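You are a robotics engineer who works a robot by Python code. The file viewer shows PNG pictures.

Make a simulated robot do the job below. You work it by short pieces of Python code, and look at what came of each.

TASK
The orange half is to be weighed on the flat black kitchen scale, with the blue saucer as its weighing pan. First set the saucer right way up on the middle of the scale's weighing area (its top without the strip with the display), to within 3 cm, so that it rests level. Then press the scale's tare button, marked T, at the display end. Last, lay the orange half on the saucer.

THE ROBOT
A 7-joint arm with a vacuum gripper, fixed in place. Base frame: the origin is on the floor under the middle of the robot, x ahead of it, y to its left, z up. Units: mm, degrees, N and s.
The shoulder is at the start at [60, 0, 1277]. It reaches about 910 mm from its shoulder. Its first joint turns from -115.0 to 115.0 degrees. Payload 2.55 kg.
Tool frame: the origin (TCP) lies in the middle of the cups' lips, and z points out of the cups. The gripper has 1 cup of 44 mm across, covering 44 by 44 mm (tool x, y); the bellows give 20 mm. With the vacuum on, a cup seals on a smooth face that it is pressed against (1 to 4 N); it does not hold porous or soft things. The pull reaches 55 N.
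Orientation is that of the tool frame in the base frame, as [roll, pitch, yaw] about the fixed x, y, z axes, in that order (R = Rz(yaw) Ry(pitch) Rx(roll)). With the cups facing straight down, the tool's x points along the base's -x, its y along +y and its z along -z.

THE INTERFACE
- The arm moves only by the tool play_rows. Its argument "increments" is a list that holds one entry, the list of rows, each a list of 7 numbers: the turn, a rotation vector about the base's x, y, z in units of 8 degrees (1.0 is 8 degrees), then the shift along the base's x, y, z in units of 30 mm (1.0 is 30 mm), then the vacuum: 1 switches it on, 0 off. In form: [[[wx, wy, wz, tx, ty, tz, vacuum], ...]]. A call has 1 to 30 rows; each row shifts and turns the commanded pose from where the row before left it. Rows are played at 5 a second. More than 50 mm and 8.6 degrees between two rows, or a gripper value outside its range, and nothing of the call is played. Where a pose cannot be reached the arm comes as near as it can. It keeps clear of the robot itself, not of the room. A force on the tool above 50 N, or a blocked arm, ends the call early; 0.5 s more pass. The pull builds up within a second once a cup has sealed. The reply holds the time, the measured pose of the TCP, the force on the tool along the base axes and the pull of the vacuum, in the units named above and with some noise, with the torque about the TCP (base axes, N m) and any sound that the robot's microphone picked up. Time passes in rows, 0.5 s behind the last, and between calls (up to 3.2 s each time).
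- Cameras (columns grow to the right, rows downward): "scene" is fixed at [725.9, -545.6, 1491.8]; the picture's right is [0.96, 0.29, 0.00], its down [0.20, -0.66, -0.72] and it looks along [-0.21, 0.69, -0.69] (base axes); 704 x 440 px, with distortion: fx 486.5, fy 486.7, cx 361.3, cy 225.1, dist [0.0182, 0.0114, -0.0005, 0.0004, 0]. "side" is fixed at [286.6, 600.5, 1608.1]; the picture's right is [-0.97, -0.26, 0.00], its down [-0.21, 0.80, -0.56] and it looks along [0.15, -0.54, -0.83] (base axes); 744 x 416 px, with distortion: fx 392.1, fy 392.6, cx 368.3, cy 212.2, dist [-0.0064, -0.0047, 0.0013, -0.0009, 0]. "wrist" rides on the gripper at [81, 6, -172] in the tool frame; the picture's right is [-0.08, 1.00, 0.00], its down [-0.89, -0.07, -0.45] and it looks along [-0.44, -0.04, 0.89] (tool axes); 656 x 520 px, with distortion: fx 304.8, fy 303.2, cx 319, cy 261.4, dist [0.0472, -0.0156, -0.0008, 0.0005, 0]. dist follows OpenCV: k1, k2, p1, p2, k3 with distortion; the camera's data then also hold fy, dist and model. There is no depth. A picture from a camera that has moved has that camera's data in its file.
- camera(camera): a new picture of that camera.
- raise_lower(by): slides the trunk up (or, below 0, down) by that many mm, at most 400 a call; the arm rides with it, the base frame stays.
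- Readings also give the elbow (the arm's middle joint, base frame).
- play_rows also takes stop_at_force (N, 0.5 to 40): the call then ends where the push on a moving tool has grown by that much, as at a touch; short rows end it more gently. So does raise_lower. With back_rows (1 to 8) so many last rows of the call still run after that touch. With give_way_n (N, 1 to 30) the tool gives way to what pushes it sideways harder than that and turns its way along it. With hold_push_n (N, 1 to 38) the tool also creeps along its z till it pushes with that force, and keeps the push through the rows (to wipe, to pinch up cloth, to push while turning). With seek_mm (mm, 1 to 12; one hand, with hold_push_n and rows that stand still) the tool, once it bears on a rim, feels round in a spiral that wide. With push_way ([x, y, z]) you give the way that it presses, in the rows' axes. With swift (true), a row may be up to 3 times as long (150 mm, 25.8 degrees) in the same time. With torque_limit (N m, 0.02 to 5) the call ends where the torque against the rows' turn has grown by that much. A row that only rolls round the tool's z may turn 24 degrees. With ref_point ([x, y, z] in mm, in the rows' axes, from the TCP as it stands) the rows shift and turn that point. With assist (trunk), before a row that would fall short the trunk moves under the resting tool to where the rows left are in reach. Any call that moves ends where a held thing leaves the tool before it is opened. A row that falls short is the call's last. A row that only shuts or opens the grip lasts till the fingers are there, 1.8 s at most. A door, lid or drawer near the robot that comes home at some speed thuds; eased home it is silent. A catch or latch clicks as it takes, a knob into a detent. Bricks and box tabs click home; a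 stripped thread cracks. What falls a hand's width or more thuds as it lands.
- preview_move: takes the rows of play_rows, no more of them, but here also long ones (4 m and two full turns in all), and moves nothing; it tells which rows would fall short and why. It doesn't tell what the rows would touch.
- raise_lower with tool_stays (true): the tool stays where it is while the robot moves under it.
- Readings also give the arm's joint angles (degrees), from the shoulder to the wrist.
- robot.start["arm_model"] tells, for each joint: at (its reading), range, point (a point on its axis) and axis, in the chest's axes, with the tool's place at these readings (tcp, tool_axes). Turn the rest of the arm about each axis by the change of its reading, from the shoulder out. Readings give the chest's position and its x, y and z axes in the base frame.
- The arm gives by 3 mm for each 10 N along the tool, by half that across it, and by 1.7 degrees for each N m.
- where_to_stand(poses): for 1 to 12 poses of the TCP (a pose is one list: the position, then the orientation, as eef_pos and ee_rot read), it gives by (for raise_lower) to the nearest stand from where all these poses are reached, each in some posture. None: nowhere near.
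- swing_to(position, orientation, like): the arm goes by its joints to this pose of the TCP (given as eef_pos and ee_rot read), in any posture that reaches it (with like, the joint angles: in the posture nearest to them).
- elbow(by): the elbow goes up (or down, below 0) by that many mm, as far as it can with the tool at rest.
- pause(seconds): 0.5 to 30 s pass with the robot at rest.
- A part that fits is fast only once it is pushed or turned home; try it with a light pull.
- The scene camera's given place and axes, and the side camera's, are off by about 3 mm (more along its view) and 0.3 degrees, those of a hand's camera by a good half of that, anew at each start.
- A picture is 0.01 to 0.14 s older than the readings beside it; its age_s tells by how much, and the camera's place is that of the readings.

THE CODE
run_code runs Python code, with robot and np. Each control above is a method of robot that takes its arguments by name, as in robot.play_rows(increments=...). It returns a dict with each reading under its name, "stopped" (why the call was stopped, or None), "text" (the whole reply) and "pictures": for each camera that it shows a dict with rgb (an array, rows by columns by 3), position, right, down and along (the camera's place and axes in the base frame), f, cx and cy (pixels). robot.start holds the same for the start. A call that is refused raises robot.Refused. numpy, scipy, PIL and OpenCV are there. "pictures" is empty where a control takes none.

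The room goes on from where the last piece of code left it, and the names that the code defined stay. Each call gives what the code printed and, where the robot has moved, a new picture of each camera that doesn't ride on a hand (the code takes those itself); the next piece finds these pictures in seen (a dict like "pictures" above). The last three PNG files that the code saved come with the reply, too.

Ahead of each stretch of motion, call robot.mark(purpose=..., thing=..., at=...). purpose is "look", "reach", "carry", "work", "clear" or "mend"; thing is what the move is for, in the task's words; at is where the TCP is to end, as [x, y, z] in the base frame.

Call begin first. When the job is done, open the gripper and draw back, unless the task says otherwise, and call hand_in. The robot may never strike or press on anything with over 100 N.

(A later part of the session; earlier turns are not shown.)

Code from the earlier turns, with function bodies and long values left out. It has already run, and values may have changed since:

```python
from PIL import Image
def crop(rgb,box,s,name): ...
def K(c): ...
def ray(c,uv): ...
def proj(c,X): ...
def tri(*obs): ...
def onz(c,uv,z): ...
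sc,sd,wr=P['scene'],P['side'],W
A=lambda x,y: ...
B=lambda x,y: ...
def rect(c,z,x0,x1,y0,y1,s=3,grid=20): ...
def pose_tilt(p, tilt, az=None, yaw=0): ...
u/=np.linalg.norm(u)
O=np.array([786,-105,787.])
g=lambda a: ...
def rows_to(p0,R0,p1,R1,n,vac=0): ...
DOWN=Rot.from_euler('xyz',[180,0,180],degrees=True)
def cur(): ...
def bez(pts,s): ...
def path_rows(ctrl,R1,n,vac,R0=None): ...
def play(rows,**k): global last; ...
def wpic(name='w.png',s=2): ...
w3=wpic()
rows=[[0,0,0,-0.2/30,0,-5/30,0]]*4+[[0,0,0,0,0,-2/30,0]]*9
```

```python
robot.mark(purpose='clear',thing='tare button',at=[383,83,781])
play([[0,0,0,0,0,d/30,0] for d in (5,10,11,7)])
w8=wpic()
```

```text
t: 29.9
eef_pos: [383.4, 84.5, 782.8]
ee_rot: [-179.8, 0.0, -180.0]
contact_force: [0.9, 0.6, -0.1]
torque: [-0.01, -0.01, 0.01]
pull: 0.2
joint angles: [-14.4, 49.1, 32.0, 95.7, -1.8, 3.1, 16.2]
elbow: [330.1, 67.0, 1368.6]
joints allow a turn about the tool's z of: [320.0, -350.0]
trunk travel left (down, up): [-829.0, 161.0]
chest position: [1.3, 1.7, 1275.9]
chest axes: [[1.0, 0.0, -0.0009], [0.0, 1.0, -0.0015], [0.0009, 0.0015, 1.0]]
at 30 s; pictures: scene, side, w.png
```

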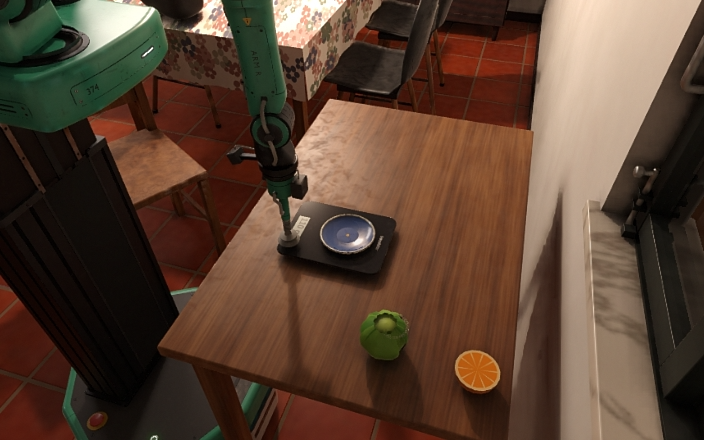

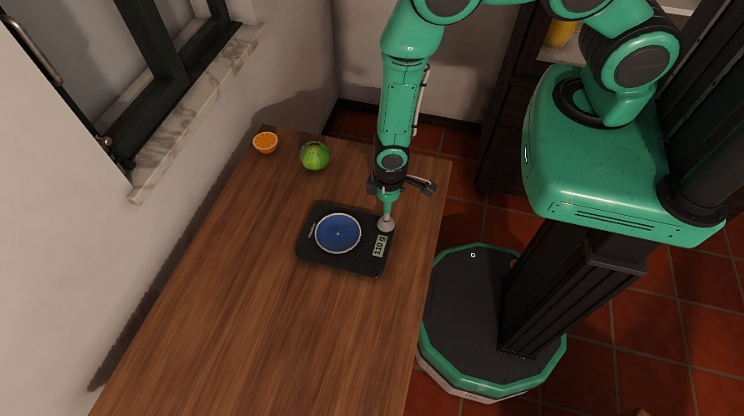

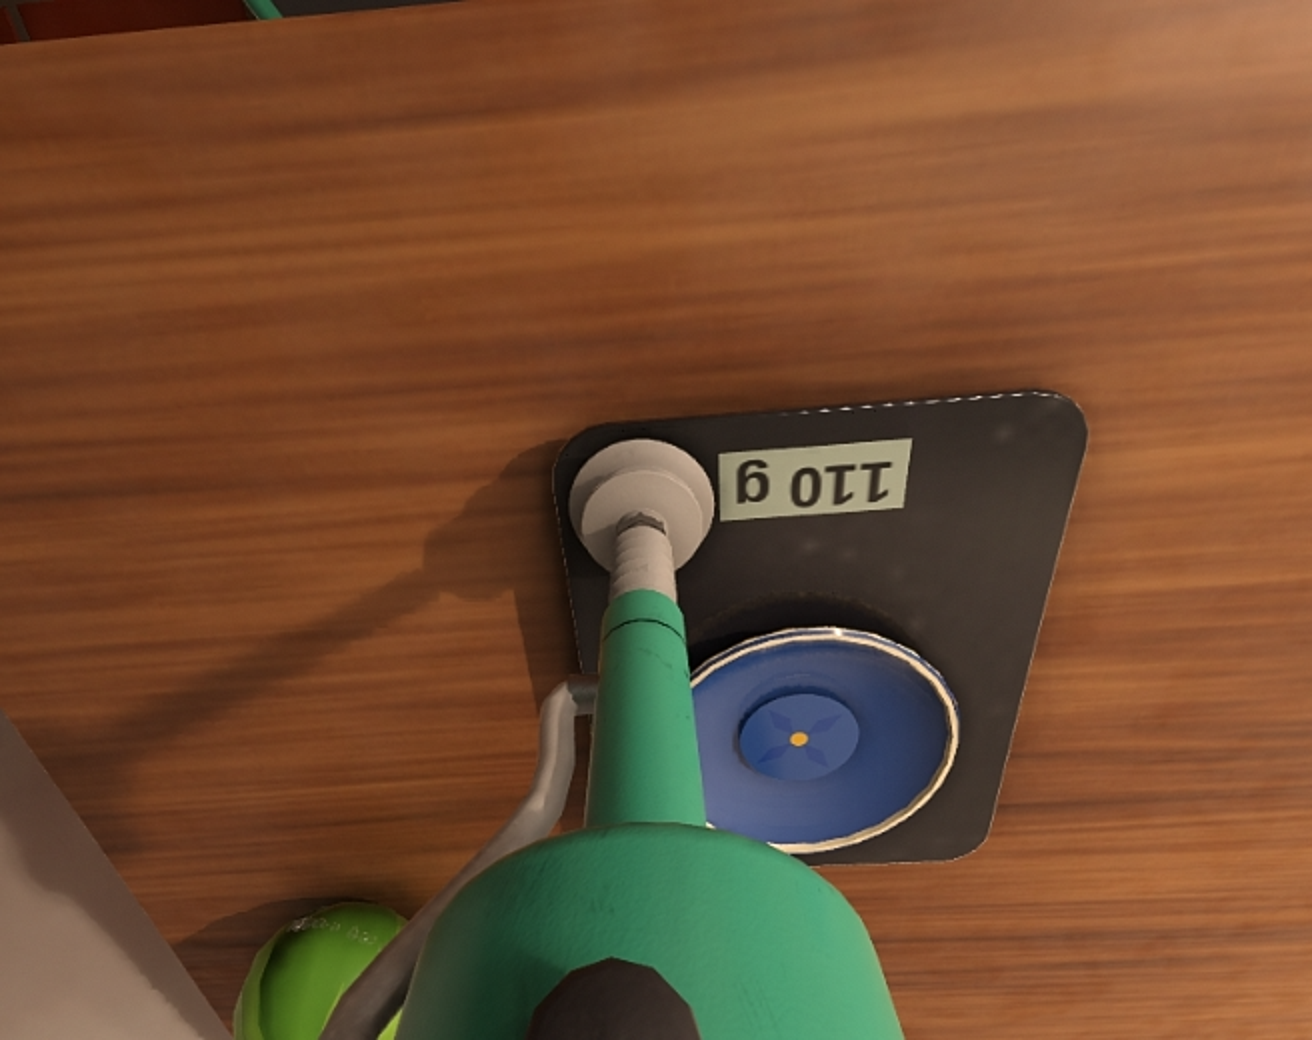

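```python
Tb=np.array([383.5,82.5,772.])
ub=np.array([Tb[0]-60,Tb[1],0]);ub/=np.linalg.norm(ub)
Rb=pose_tilt(Tb,-20);zb=Rb.apply([0,0,1]);t=np.radians(20)
eb=np.cos(t)*ub+[0,0,-np.sin(t)]
touch=Tb-21*eb;pre=touch-8*zb
print(zb,touch,pre)
robot.mark(purpose='mend',thing='tare button',at=pre.round().tolist())
play(path_rows([pre+[6,1,3],pre],Rb,7,0,R0=DOWN))
w9=wpic('a.png')
p,R=cur();print('lip',p+21*eb, 'err',p-pre)
robot.mark(purpose='work',thing='tare button',at=(touch+22*zb).round().tolist())
rows=rows_to(p,Rb,touch,Rb,2,0)+[[0,0,0,*(zb*4/30),0]]*3+[[0,0,0,*(zb*2/30),0]]*9
play(rows,stop_at_force=9)
w10=wpic()
```

```text
[-0.33141287 -0.08451797 -0.93969262] [364.37846296  77.62356474 779.18242301] [367.02976594  78.29970847 786.69996398]
t: 31.7
eef_pos: [365.3, 77.3, 784.7]
ee_rot: [-174.6, -19.3, 179.1]
contact_force: [-0.2, 0.2, 0.1]
torque: [-0.01, 0.02, 0.03]
pull: 0.0
joint angles: [-14.2, 59.7, 23.3, 83.0, -0.2, 34.0, 14.5]
elbow: [345.9, 73.6, 1338.8]
joints allow a turn about the tool's z of: [150.0, -180.0]
trunk travel left (down, up): [-829.0, 161.0]
chest position: [0.1, 1.1, 1276.7]
chest axes: [[1.0, 0.0, -0.0012], [0.0, 1.0, -0.0016], [0.0012, 0.0016, 1.0]]
lip [384.42153704  82.17643526 777.51757699] err [-1.72976594 -0.99970847 -1.99996398]
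t: 34.8
eef_pos: [355.9, 73.9, 752.1]
ee_rot: [-174.8, -19.0, 179.0]
contact_force: [-0.6, -1.1, 7.1]
torque: [0.07, -0.28, -0.05]
pull: 0.2
joint angles: [-14.2, 64.3, 24.3, 80.2, -0.3, 30.7, 14.5]
elbow: [352.2, 75.3, 1314.0]
joints allow a turn about the tool's z of: [150.0, -180.0]
trunk travel left (down, up): [-829.0, 161.0]
chest position: [0.7, 2.1, 1276.1]
chest axes: [[1.0, -0.0001, -0.0006], [0.0001, 1.0, -0.0013], [0.0006, 0.0013, 1.0]]
heard: click
at 35 s; pictures: scene, side, a.png, w.png
```

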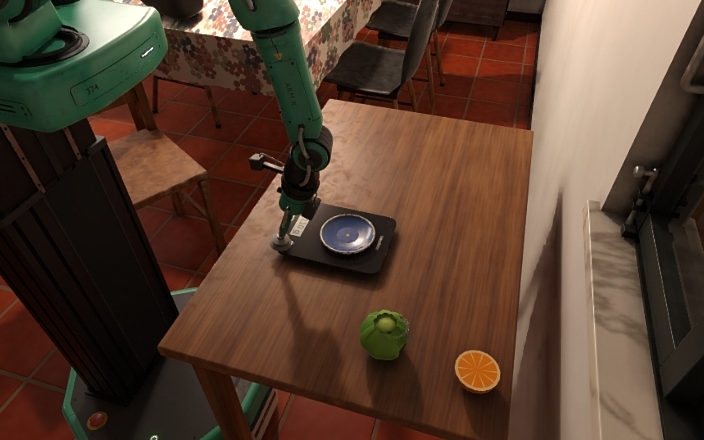

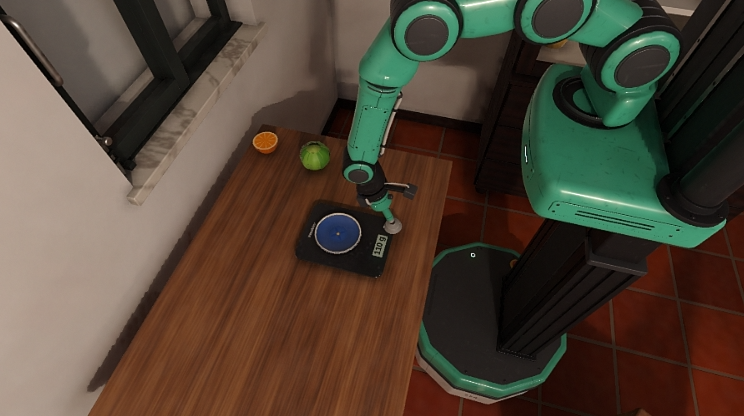

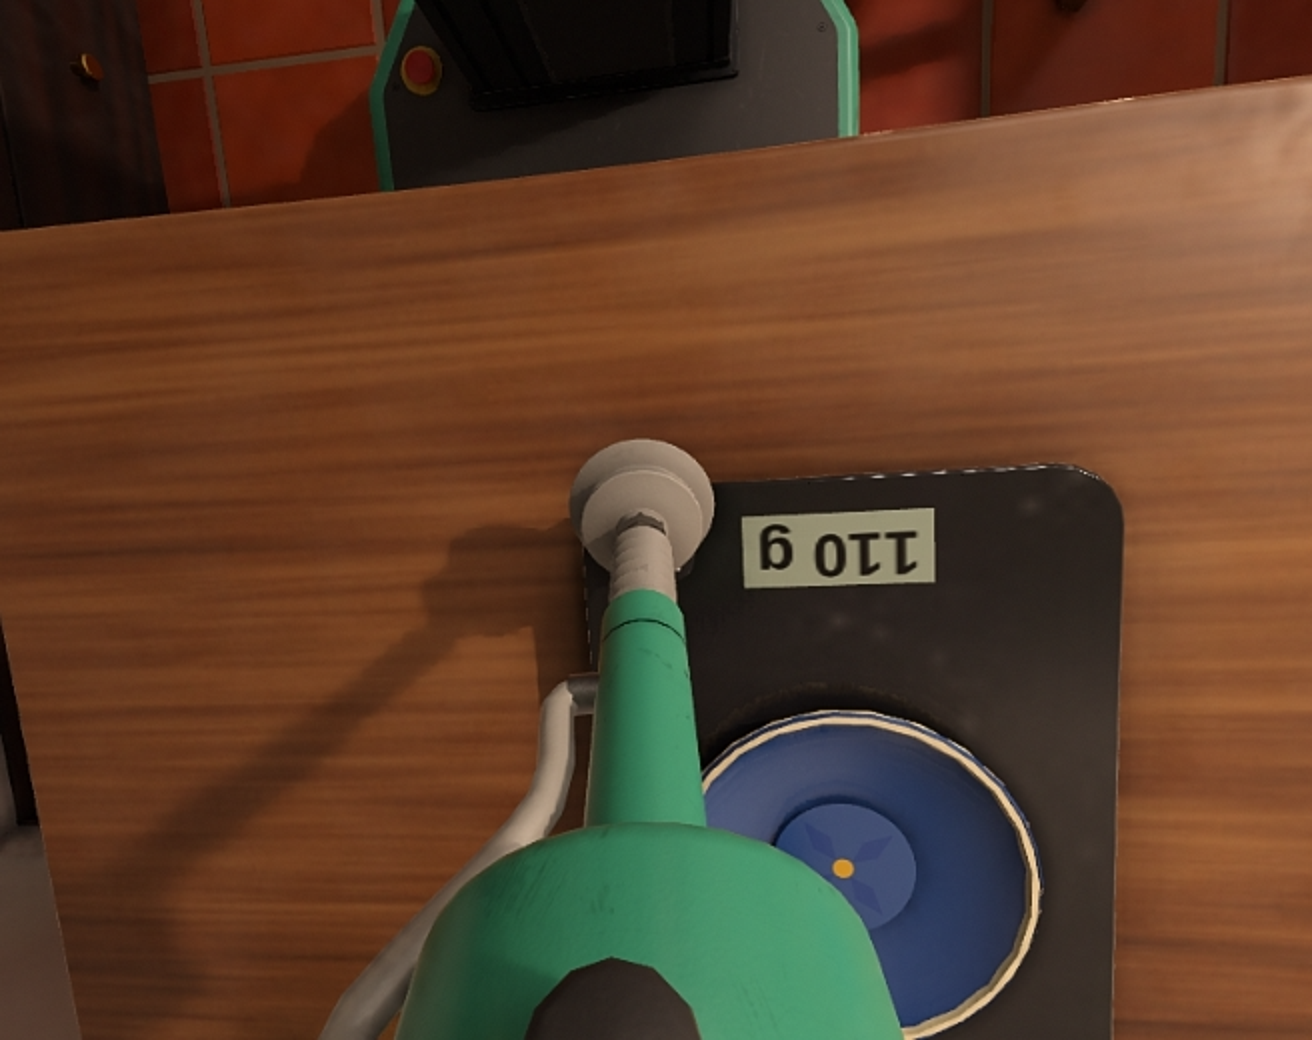

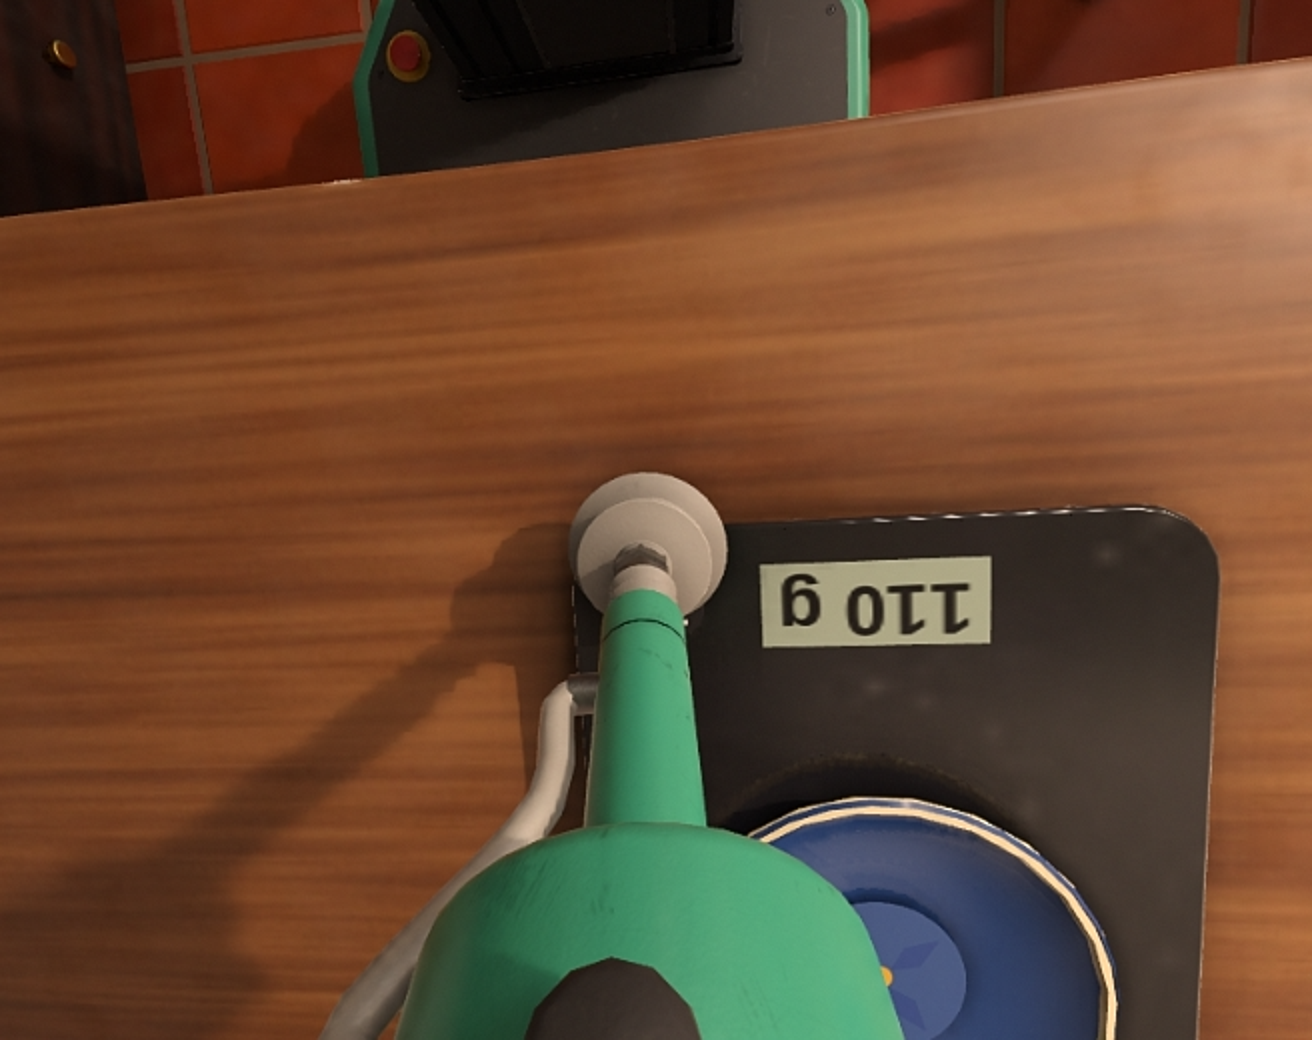

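```python
p,R=cur()
robot.mark(purpose='clear',thing='tare button',at=(p-60*zb).round().tolist())
play([[0,0,0,*(-zb*d/30),0] for d in (6,12,16,16,10)])
w11=wpic()
```

```text
t: 36.2
eef_pos: [375.1, 79.7, 806.4]
ee_rot: [-174.6, -19.2, 179.1]
contact_force: [-0.1, 0.4, 0.0]
torque: [-0.01, 0.03, 0.01]
pull: 0.0
joint angles: [-14.2, 56.6, 22.8, 84.1, -0.2, 36.3, 14.4]
elbow: [343.7, 71.1, 1355.7]
joints allow a turn about the tool's z of: [150.0, -180.0]
trunk travel left (down, up): [-829.0, 161.0]
chest position: [2.0, 1.9, 1276.4]
chest axes: [[1.0, 0.0, -0.0012], [0.0, 1.0, -0.0015], [0.0012, 0.0015, 1.0]]
at 36 s; pictures: scene, side, w.png
```

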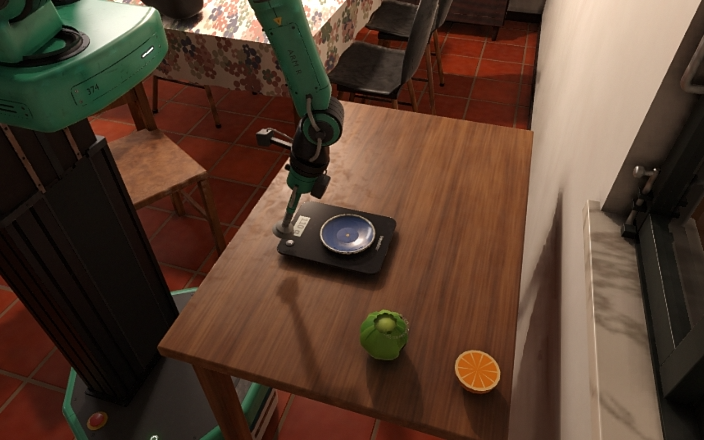

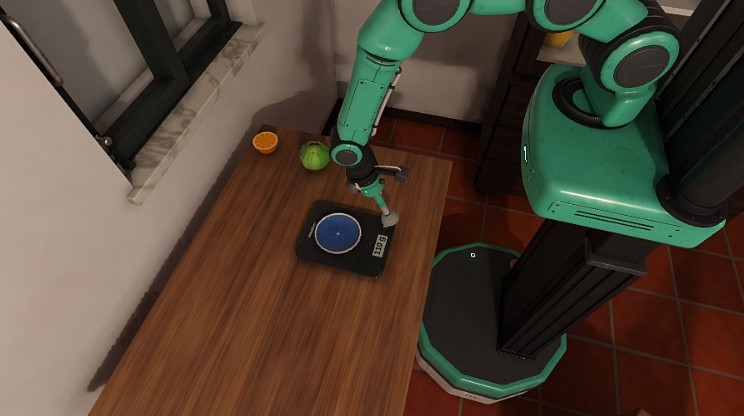

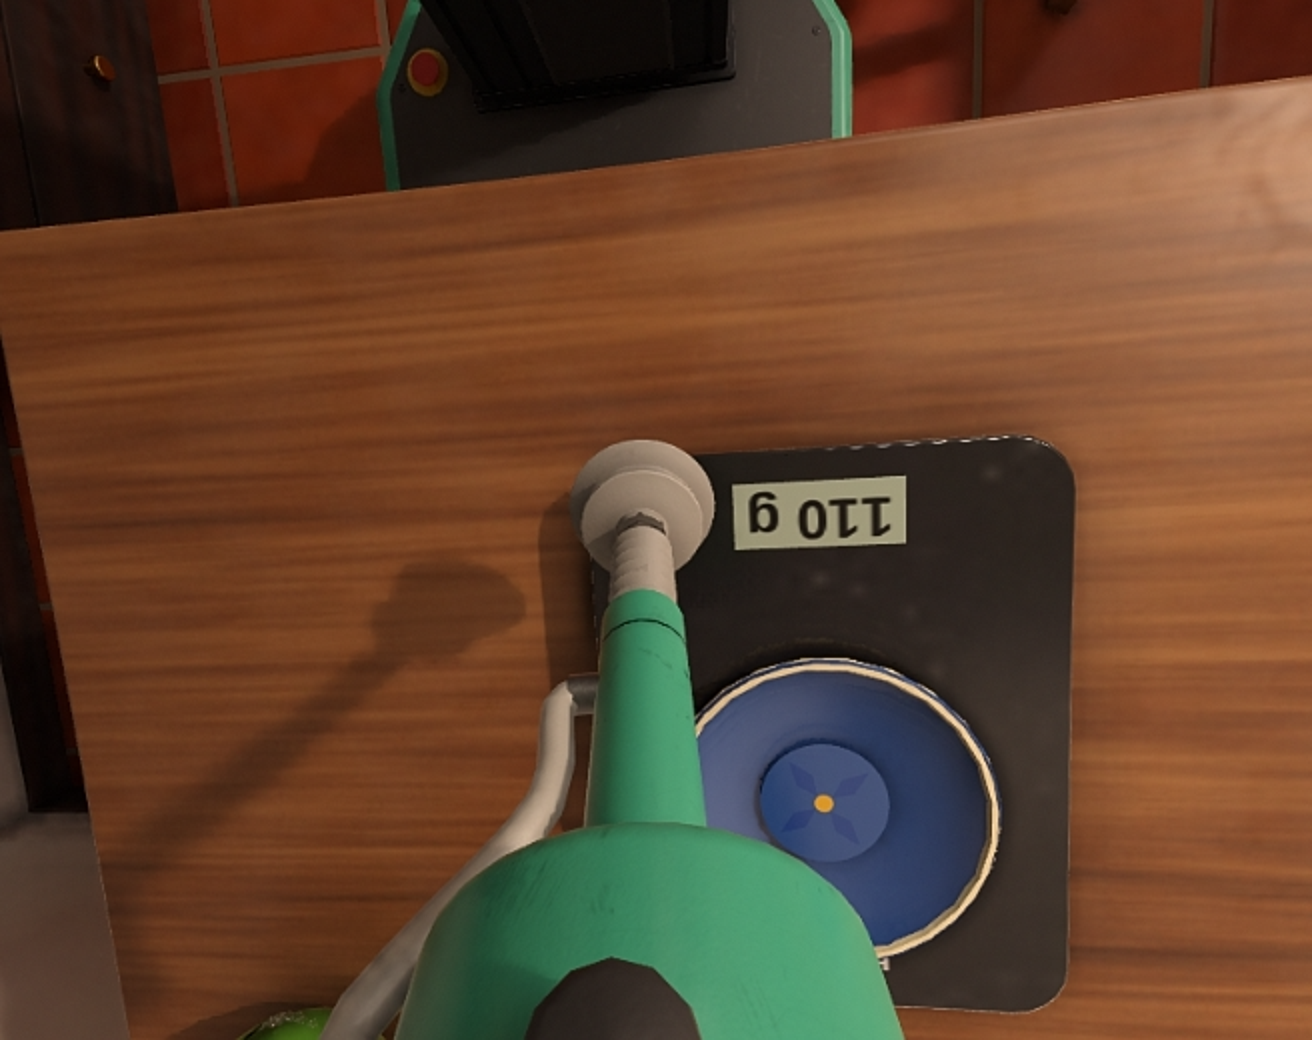

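```python
last=robot.pause(seconds=2);print(last['text'])
w12=wpic()
```

```text
t: 38.2
eef_pos: [375.1, 79.8, 806.0]
ee_rot: [-174.7, -19.3, 179.1]
contact_force: [-0.6, 0.2, 0.0]
mean force: [-0.14, -0.03, -0.03]
torque: [-0.02, -0.01, -0.01]
pull: 0.3
joint angles: [-14.2, 56.7, 22.8, 84.0, -0.2, 36.4, 14.4]
elbow: [343.7, 71.1, 1355.7]
trunk travel left (down, up): [-829.0, 161.0]
chest position: [2.0, 1.9, 1276.4]
chest axes: [[1.0, 0.0, -0.0012], [0.0, 1.0, -0.0016], [0.0012, 0.0016, 1.0]]
at 38 s; pictures: scene, side, w.png
```

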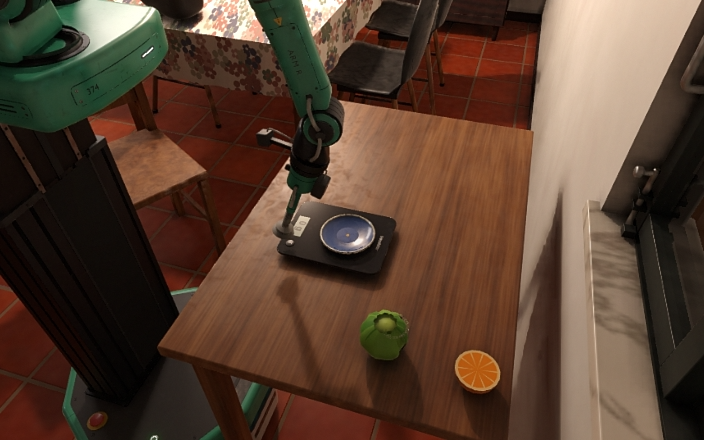

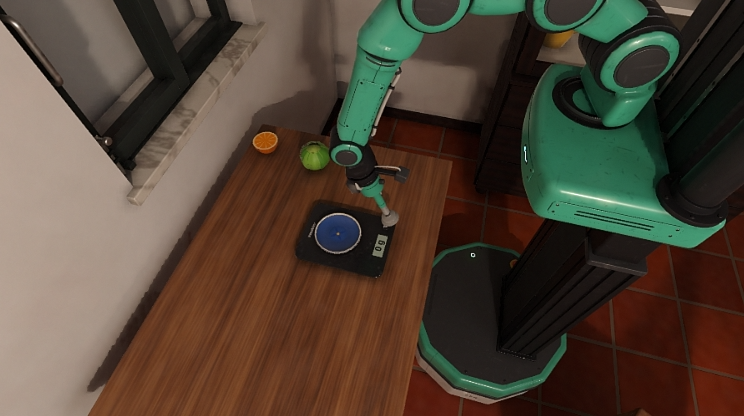

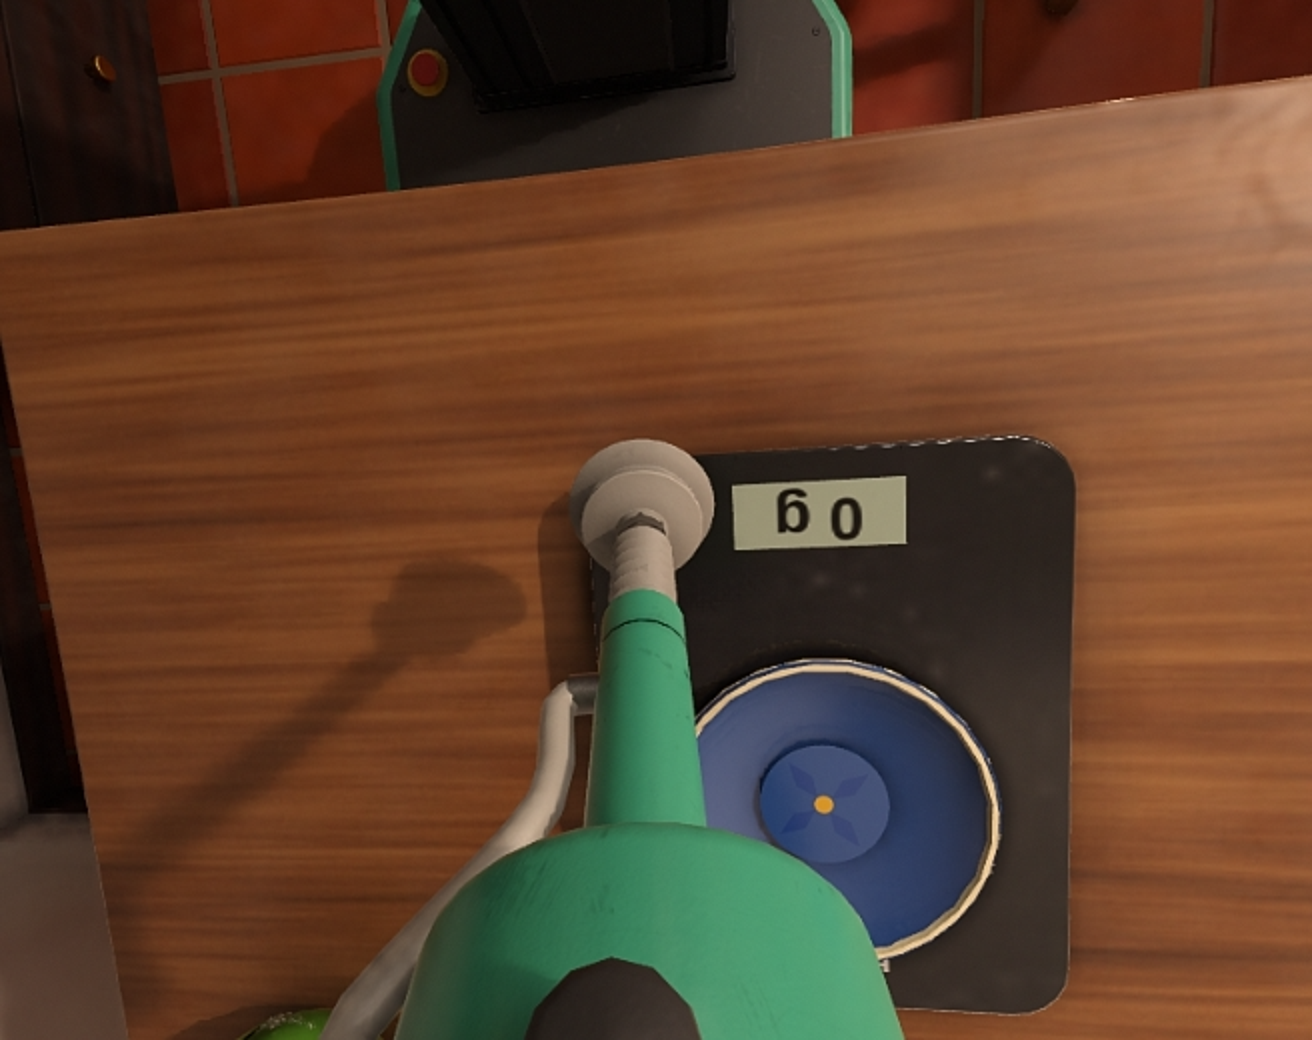

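```python
p,R=cur()
for dz in (140,170,200):
  for t in (19,21,23,25):
    q=O-u*6+[0,0,10+dz]
    rows=path_rows([[450,60,930],q-u*150+[0,0,10],q],pose_tilt(O,t),20,0)
    print(dz,t,robot.preview_move(increments=[rows])['text'][:150])
print('green top',tri((sc,A(503,738)),(wr,(472,309)),(w3,(48,447))))
print('orange',tri((sc,A(869,920)),(sd,B(127,101))))
```

```text
140 19 would fall short: row 19 (row 19: joint 6 at its end (1 is at the shoulder); short by 10.0 mm and 1.0 degrees; no clear posture reaches the last pose 
140 21 every row is in reach
140 23 every row is in reach
140 25 every row is in reach
170 19 would fall short: row 19 (row 19: joint 6 at its end (1 is at the shoulder); short by 9.0 mm and 1.0 degrees; no clear posture reaches the last pose f
170 21 every row is in reach
170 23 every row is in reach
170 25 every row is in reach
200 19 would fall short: row 18, 19 (row 18: joint 6 at its end (1 is at the shoulder); short by 3.0 mm and 0.0 degrees; no clear posture reaches the last po
200 21 every row is in reach
200 23 every row is in reach
200 25 every row is in reach
green top (array([630.4, -80.9, 814.2]), [3.2, 2.8, 0.7])
orange (array([ 786.6, -107.2,  786.2]), [0.4, 0.4])
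at 38 s; pictures: scene, side
```

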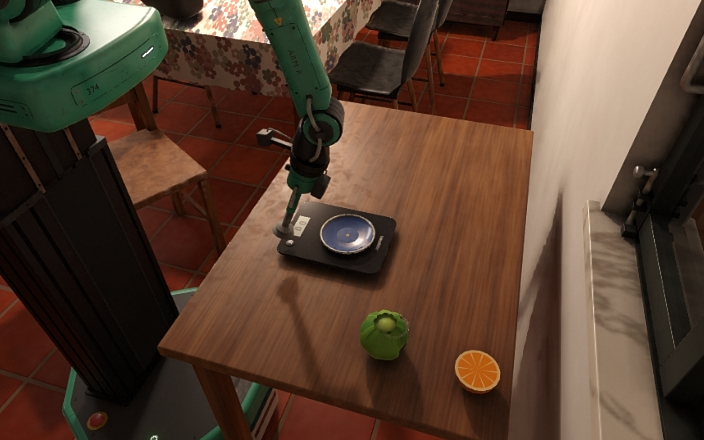

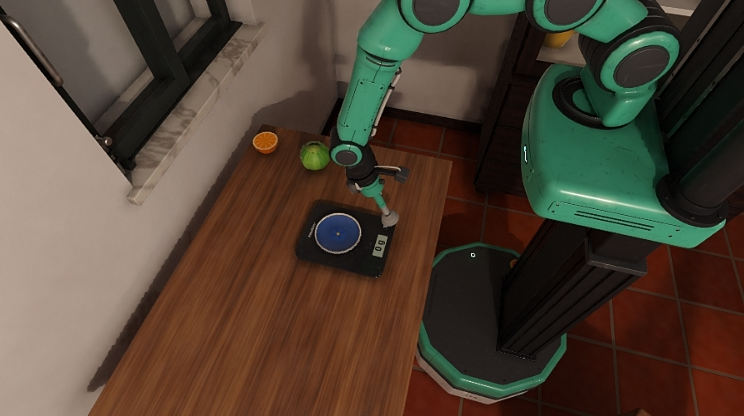

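```python
O=np.array([786.6,-106.5,786.2]);u=np.array([O[0]-60,O[1],0]);u/=np.linalg.norm(u)
Ro=pose_tilt(O,23);zo=Ro.apply([0,0,1])
hov=O-u*12+[0,0,32]
robot.mark(purpose='reach',thing='orange half',at=(O-u*10).round().tolist())
q=hov+[0,0,150]
rows=path_rows([[430,70,910],q-u*170+[0,30,10],q],Ro,22,0,R0=Rb)
pv=robot.preview_move(increments=[rows])['text'];print(pv)
if 'every row' in pv:
    play(rows)
    w13=wpic('a.png')
    if np.linalg.norm(cur()[0]-q)<8:
        last=robot.raise_lower(by=-150);print(last['text'])
        w14=wpic()
        Image.fromarray(np.hstack([rect(c,786.2,730,850,-160,-40,5,10) for c in (w13,w14)])).save('b.png')
```

```text
every row is in reach
t: 43.1
eef_pos: [774.2, -105.9, 968.8]
ee_rot: [-176.5, 22.6, -179.2]
contact_force: [0.4, -0.3, -1.0]
torque: [0.01, -0.02, -0.03]
pull: 0.0
joint angles: [8.4, 74.9, 0.7, 39.4, 0.2, 42.0, -8.6]
elbow: [368.3, -46.1, 1322.5]
joints allow a turn about the tool's z of: [180.0, -160.0]
trunk travel left (down, up): [-829.0, 161.0]
chest position: [2.1, 1.6, 1276.2]
chest axes: [[1.0, 0.0, -0.0019], [0.0, 1.0, -0.0007], [0.0019, 0.0007, 1.0]]
t: 45.9
eef_pos: [774.6, -104.7, 818.7]
ee_rot: [-176.5, 22.6, -179.2]
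contact_force: [1.1, 0.6, -0.5]
torque: [0.01, 0.0, 0.03]
pull: 0.1
joint angles: [8.4, 75.0, 1.4, 38.5, 0.2, 41.9, -8.5]
elbow: [367.7, -46.4, 1172.2]
trunk travel left (down, up): [-679.0, 311.0]
chest position: [2.8, 1.9, 1130.2]
chest axes: [[1.0, 0.0, -0.0018], [0.0, 1.0, -0.0007], [0.0018, 0.0007, 1.0]]
at 46 s; pictures: scene, side, a.png, w.png, b.png
```

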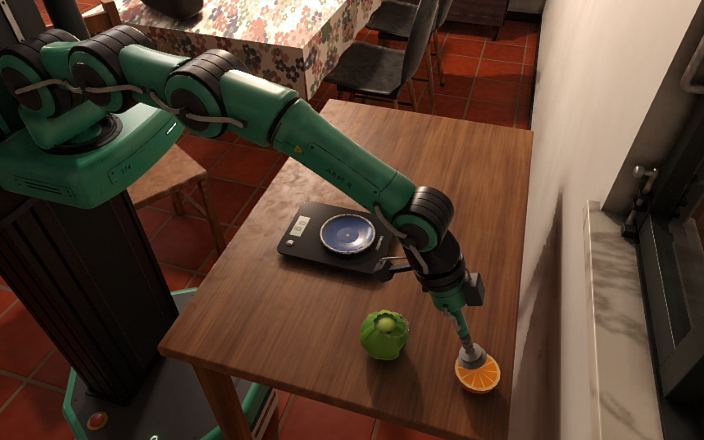

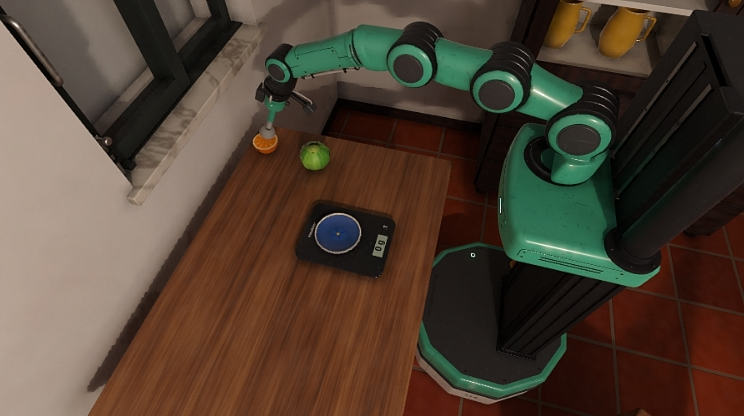

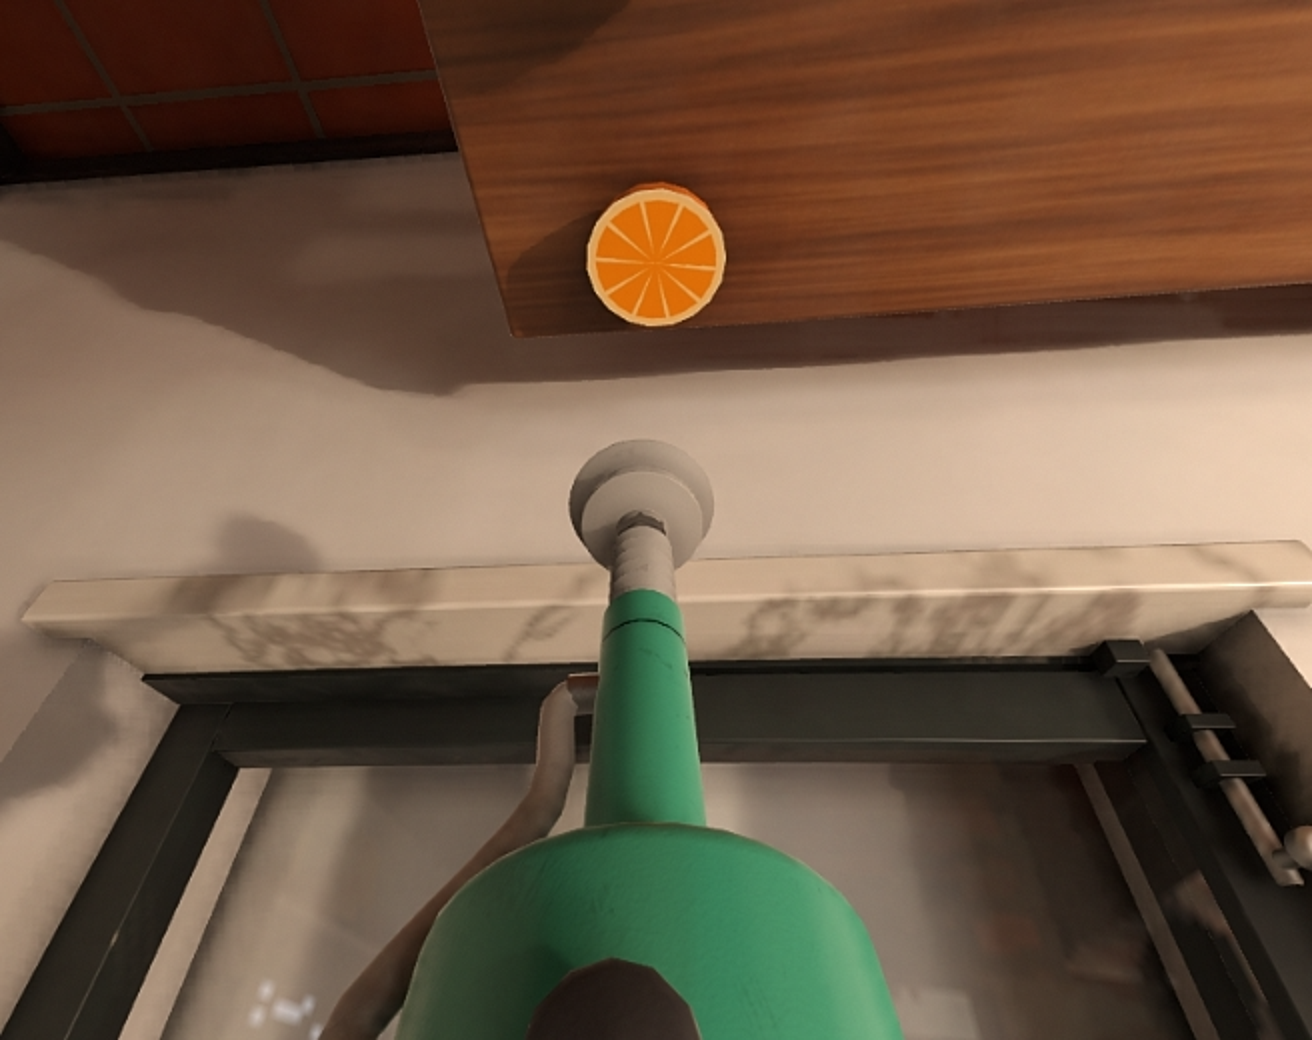

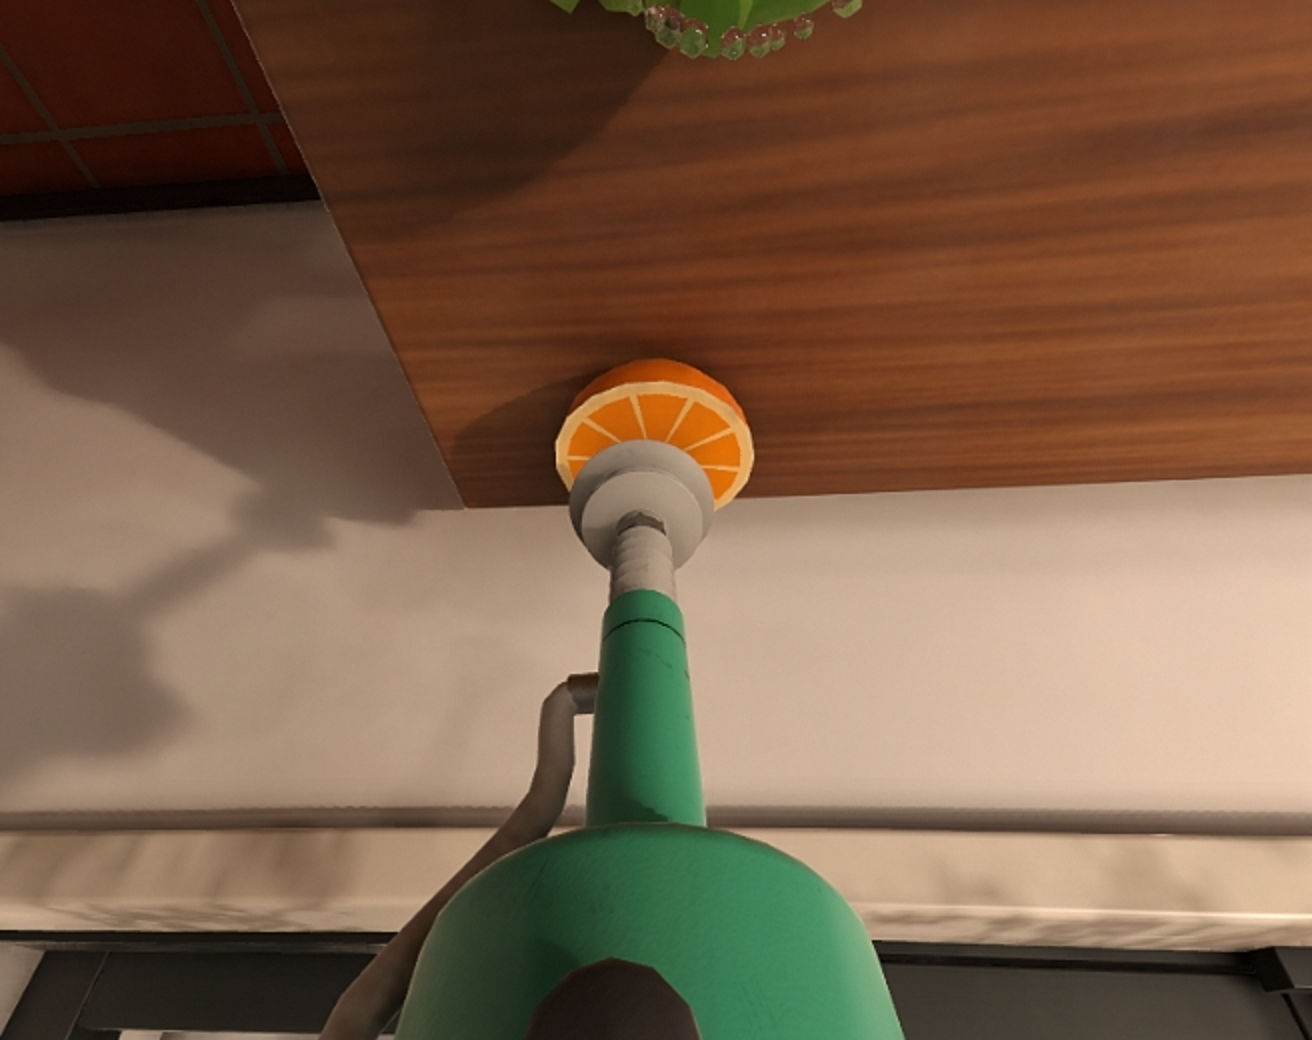

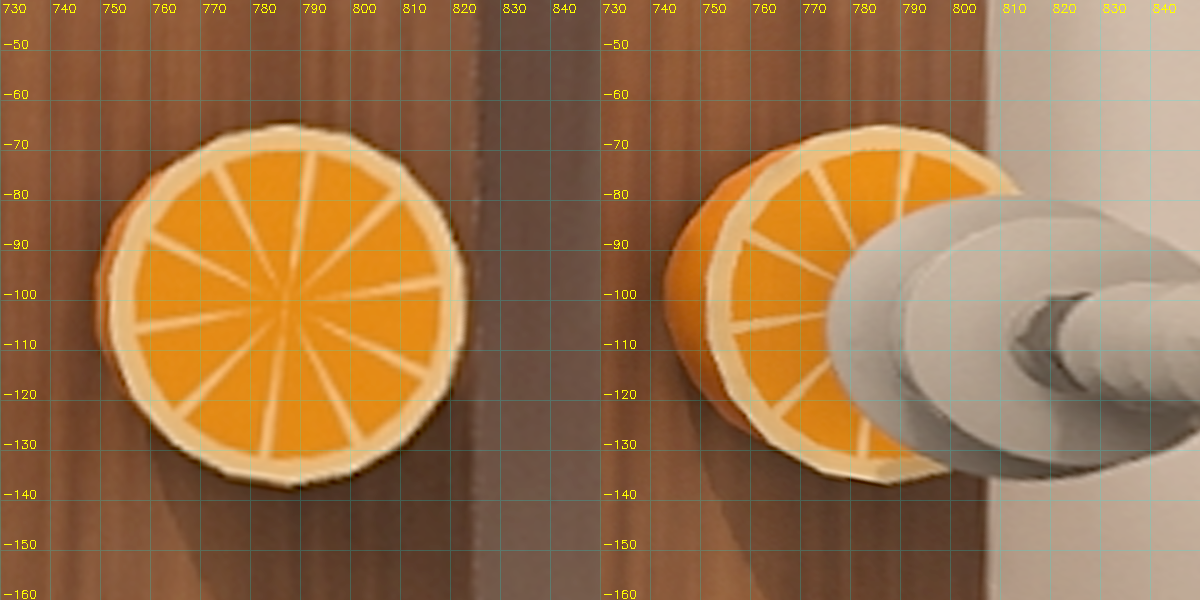

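```python
O=np.array([787,-104.8,786.2])
p,R=cur()
a=O-u*4+[0,0,9.5]; b=O-u*15.5+[0,0,-0.5]; c=b+zo*6+[0,0,-1]
rows=rows_to(p,Ro,a,Ro,5,0)+rows_to(a,Ro,b,Ro,6,1)+rows_to(b,Ro,c,Ro,3,1)
print(robot.preview_move(increments=[rows])['text'])
play(rows,stop_at_force=5)
w15=wpic()
```

```text
every row is in reach
t: 49.0
eef_pos: [769.6, -101.3, 783.1]
ee_rot: [-176.3, 22.9, -179.2]
contact_force: [-0.1, 1.1, 2.2]
torque: [0.03, 0.11, 0.0]
pull: 55.2
joint angles: [8.2, 82.6, 0.2, 32.9, -0.2, 41.5, -8.1]
elbow: [371.7, -44.3, 1134.8]
joints allow a turn about the tool's z of: [180.0, -160.0]
trunk travel left (down, up): [-679.0, 311.0]
chest position: [-5.9, 1.9, 1130.3]
chest axes: [[1.0, 0.0, 0.0055], [0.0, 1.0, -0.002], [-0.0055, 0.002, 1.0]]
at 49 s; pictures: scene, side, w.png
```

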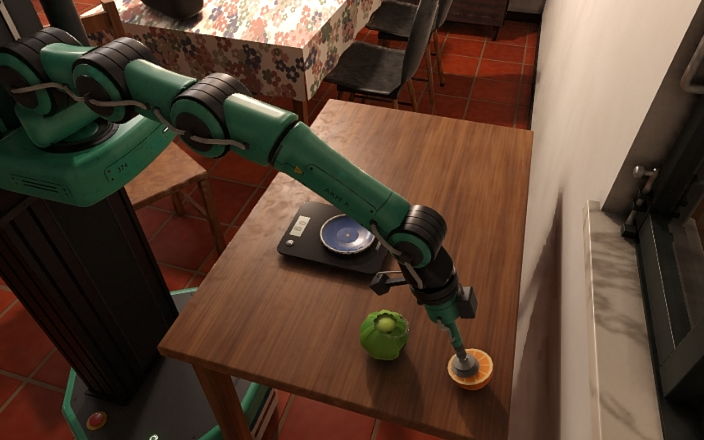

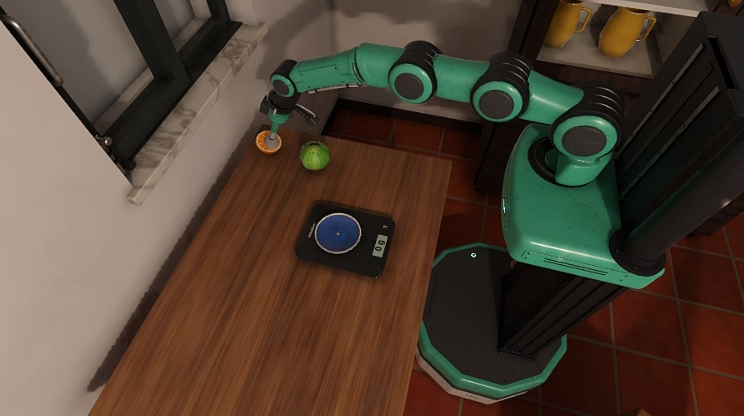

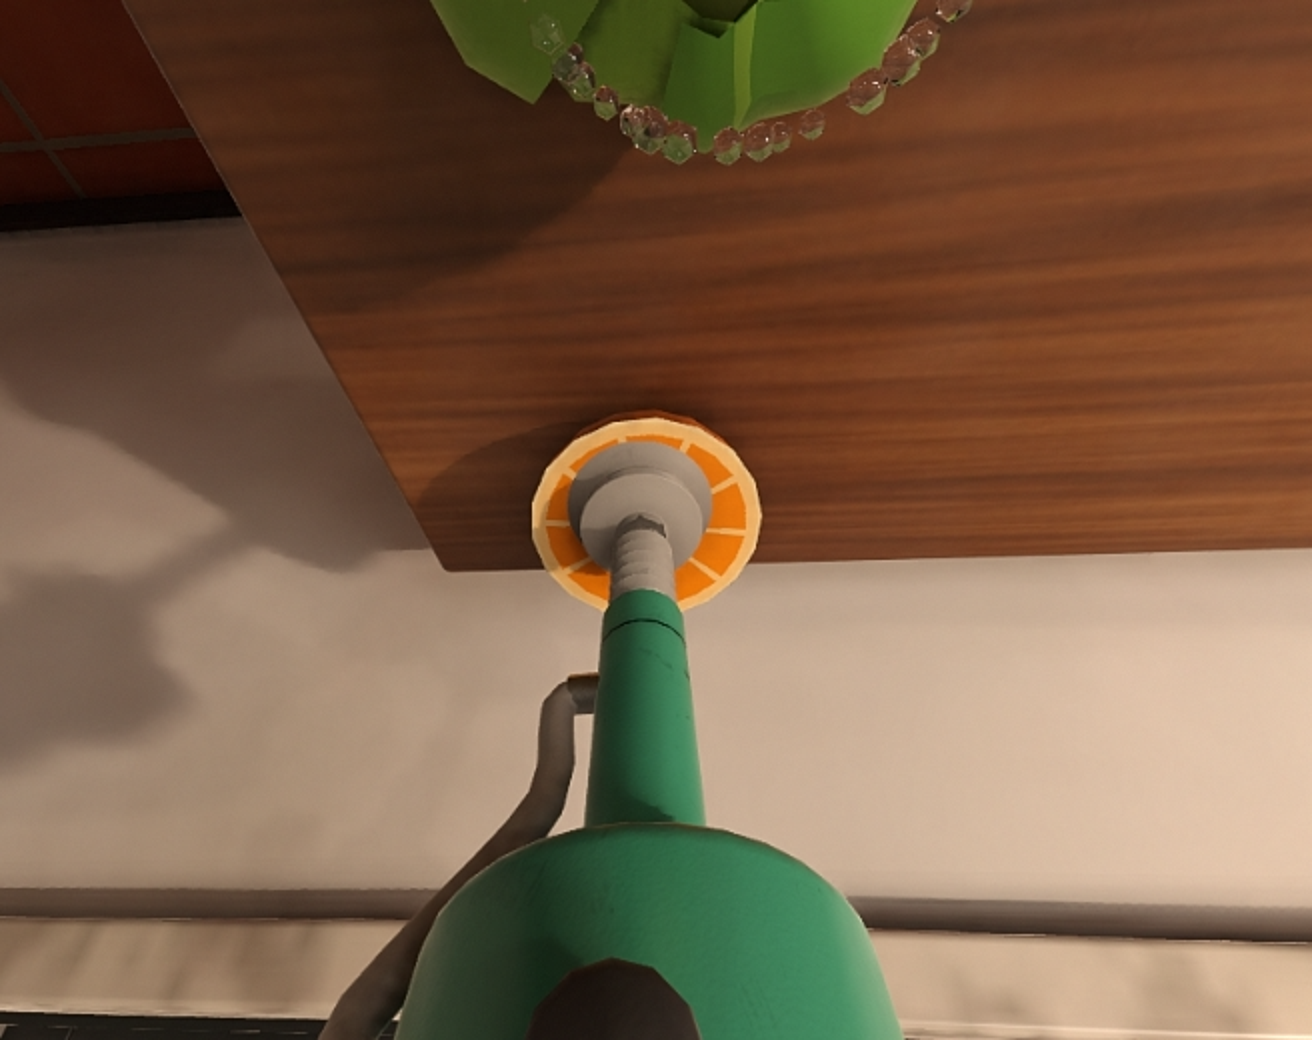

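```python
Sc,e=tri((w12,(411.7,401.8)),(w8,(399.3,369.2)),(seen['side'],(338,233.5)));print('saucer',Sc,e, onz(w12,(411.7,401.8),775))
tgt=np.array([487.5,135.5,832.])
rows=path_rows([[750,-95,905],[640,90,900],[tgt[0],tgt[1],900],tgt],DOWN,24,1,R0=Ro)
p,R=cur();Q=p+np.cumsum(np.array(rows)[:,3:6]*30,0)
print('min dist to green centre',np.linalg.norm(Q-[630,-82,788],axis=1).min())
pv=robot.preview_move(increments=[rows])['text'];print(pv)
if 'every row' in pv:
    robot.mark(purpose='carry',thing='orange half',at=[488,136,811])
    play(rows);w16=wpic()
```

```text
saucer [487.6 137.7 780.6] [0.4, 0.7, 0.3] [491.42918511 138.46144656 775.        ]
min dist to green centre 123.46324727602276
every row is in reach
t: 54.8
eef_pos: [490.8, 134.7, 826.5]
ee_rot: [-180.0, 0.1, 179.8]
contact_force: [0.7, 0.3, -0.9]
torque: [0.0, 0.1, -0.02]
pull: 55.1
joint angles: [-17.1, 32.8, 20.8, 88.7, 0.1, 37.8, 17.2]
elbow: [281.3, 68.5, 1323.5]
joints allow a turn about the tool's z of: [150.0, -190.0]
trunk travel left (down, up): [-679.0, 311.0]
chest position: [-1.3, 0.8, 1130.3]
chest axes: [[1.0, 0.0, 0.0019], [0.0, 1.0, -0.0008], [-0.0019, 0.0008, 1.0]]
at 55 s; pictures: scene, side, w.png
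```

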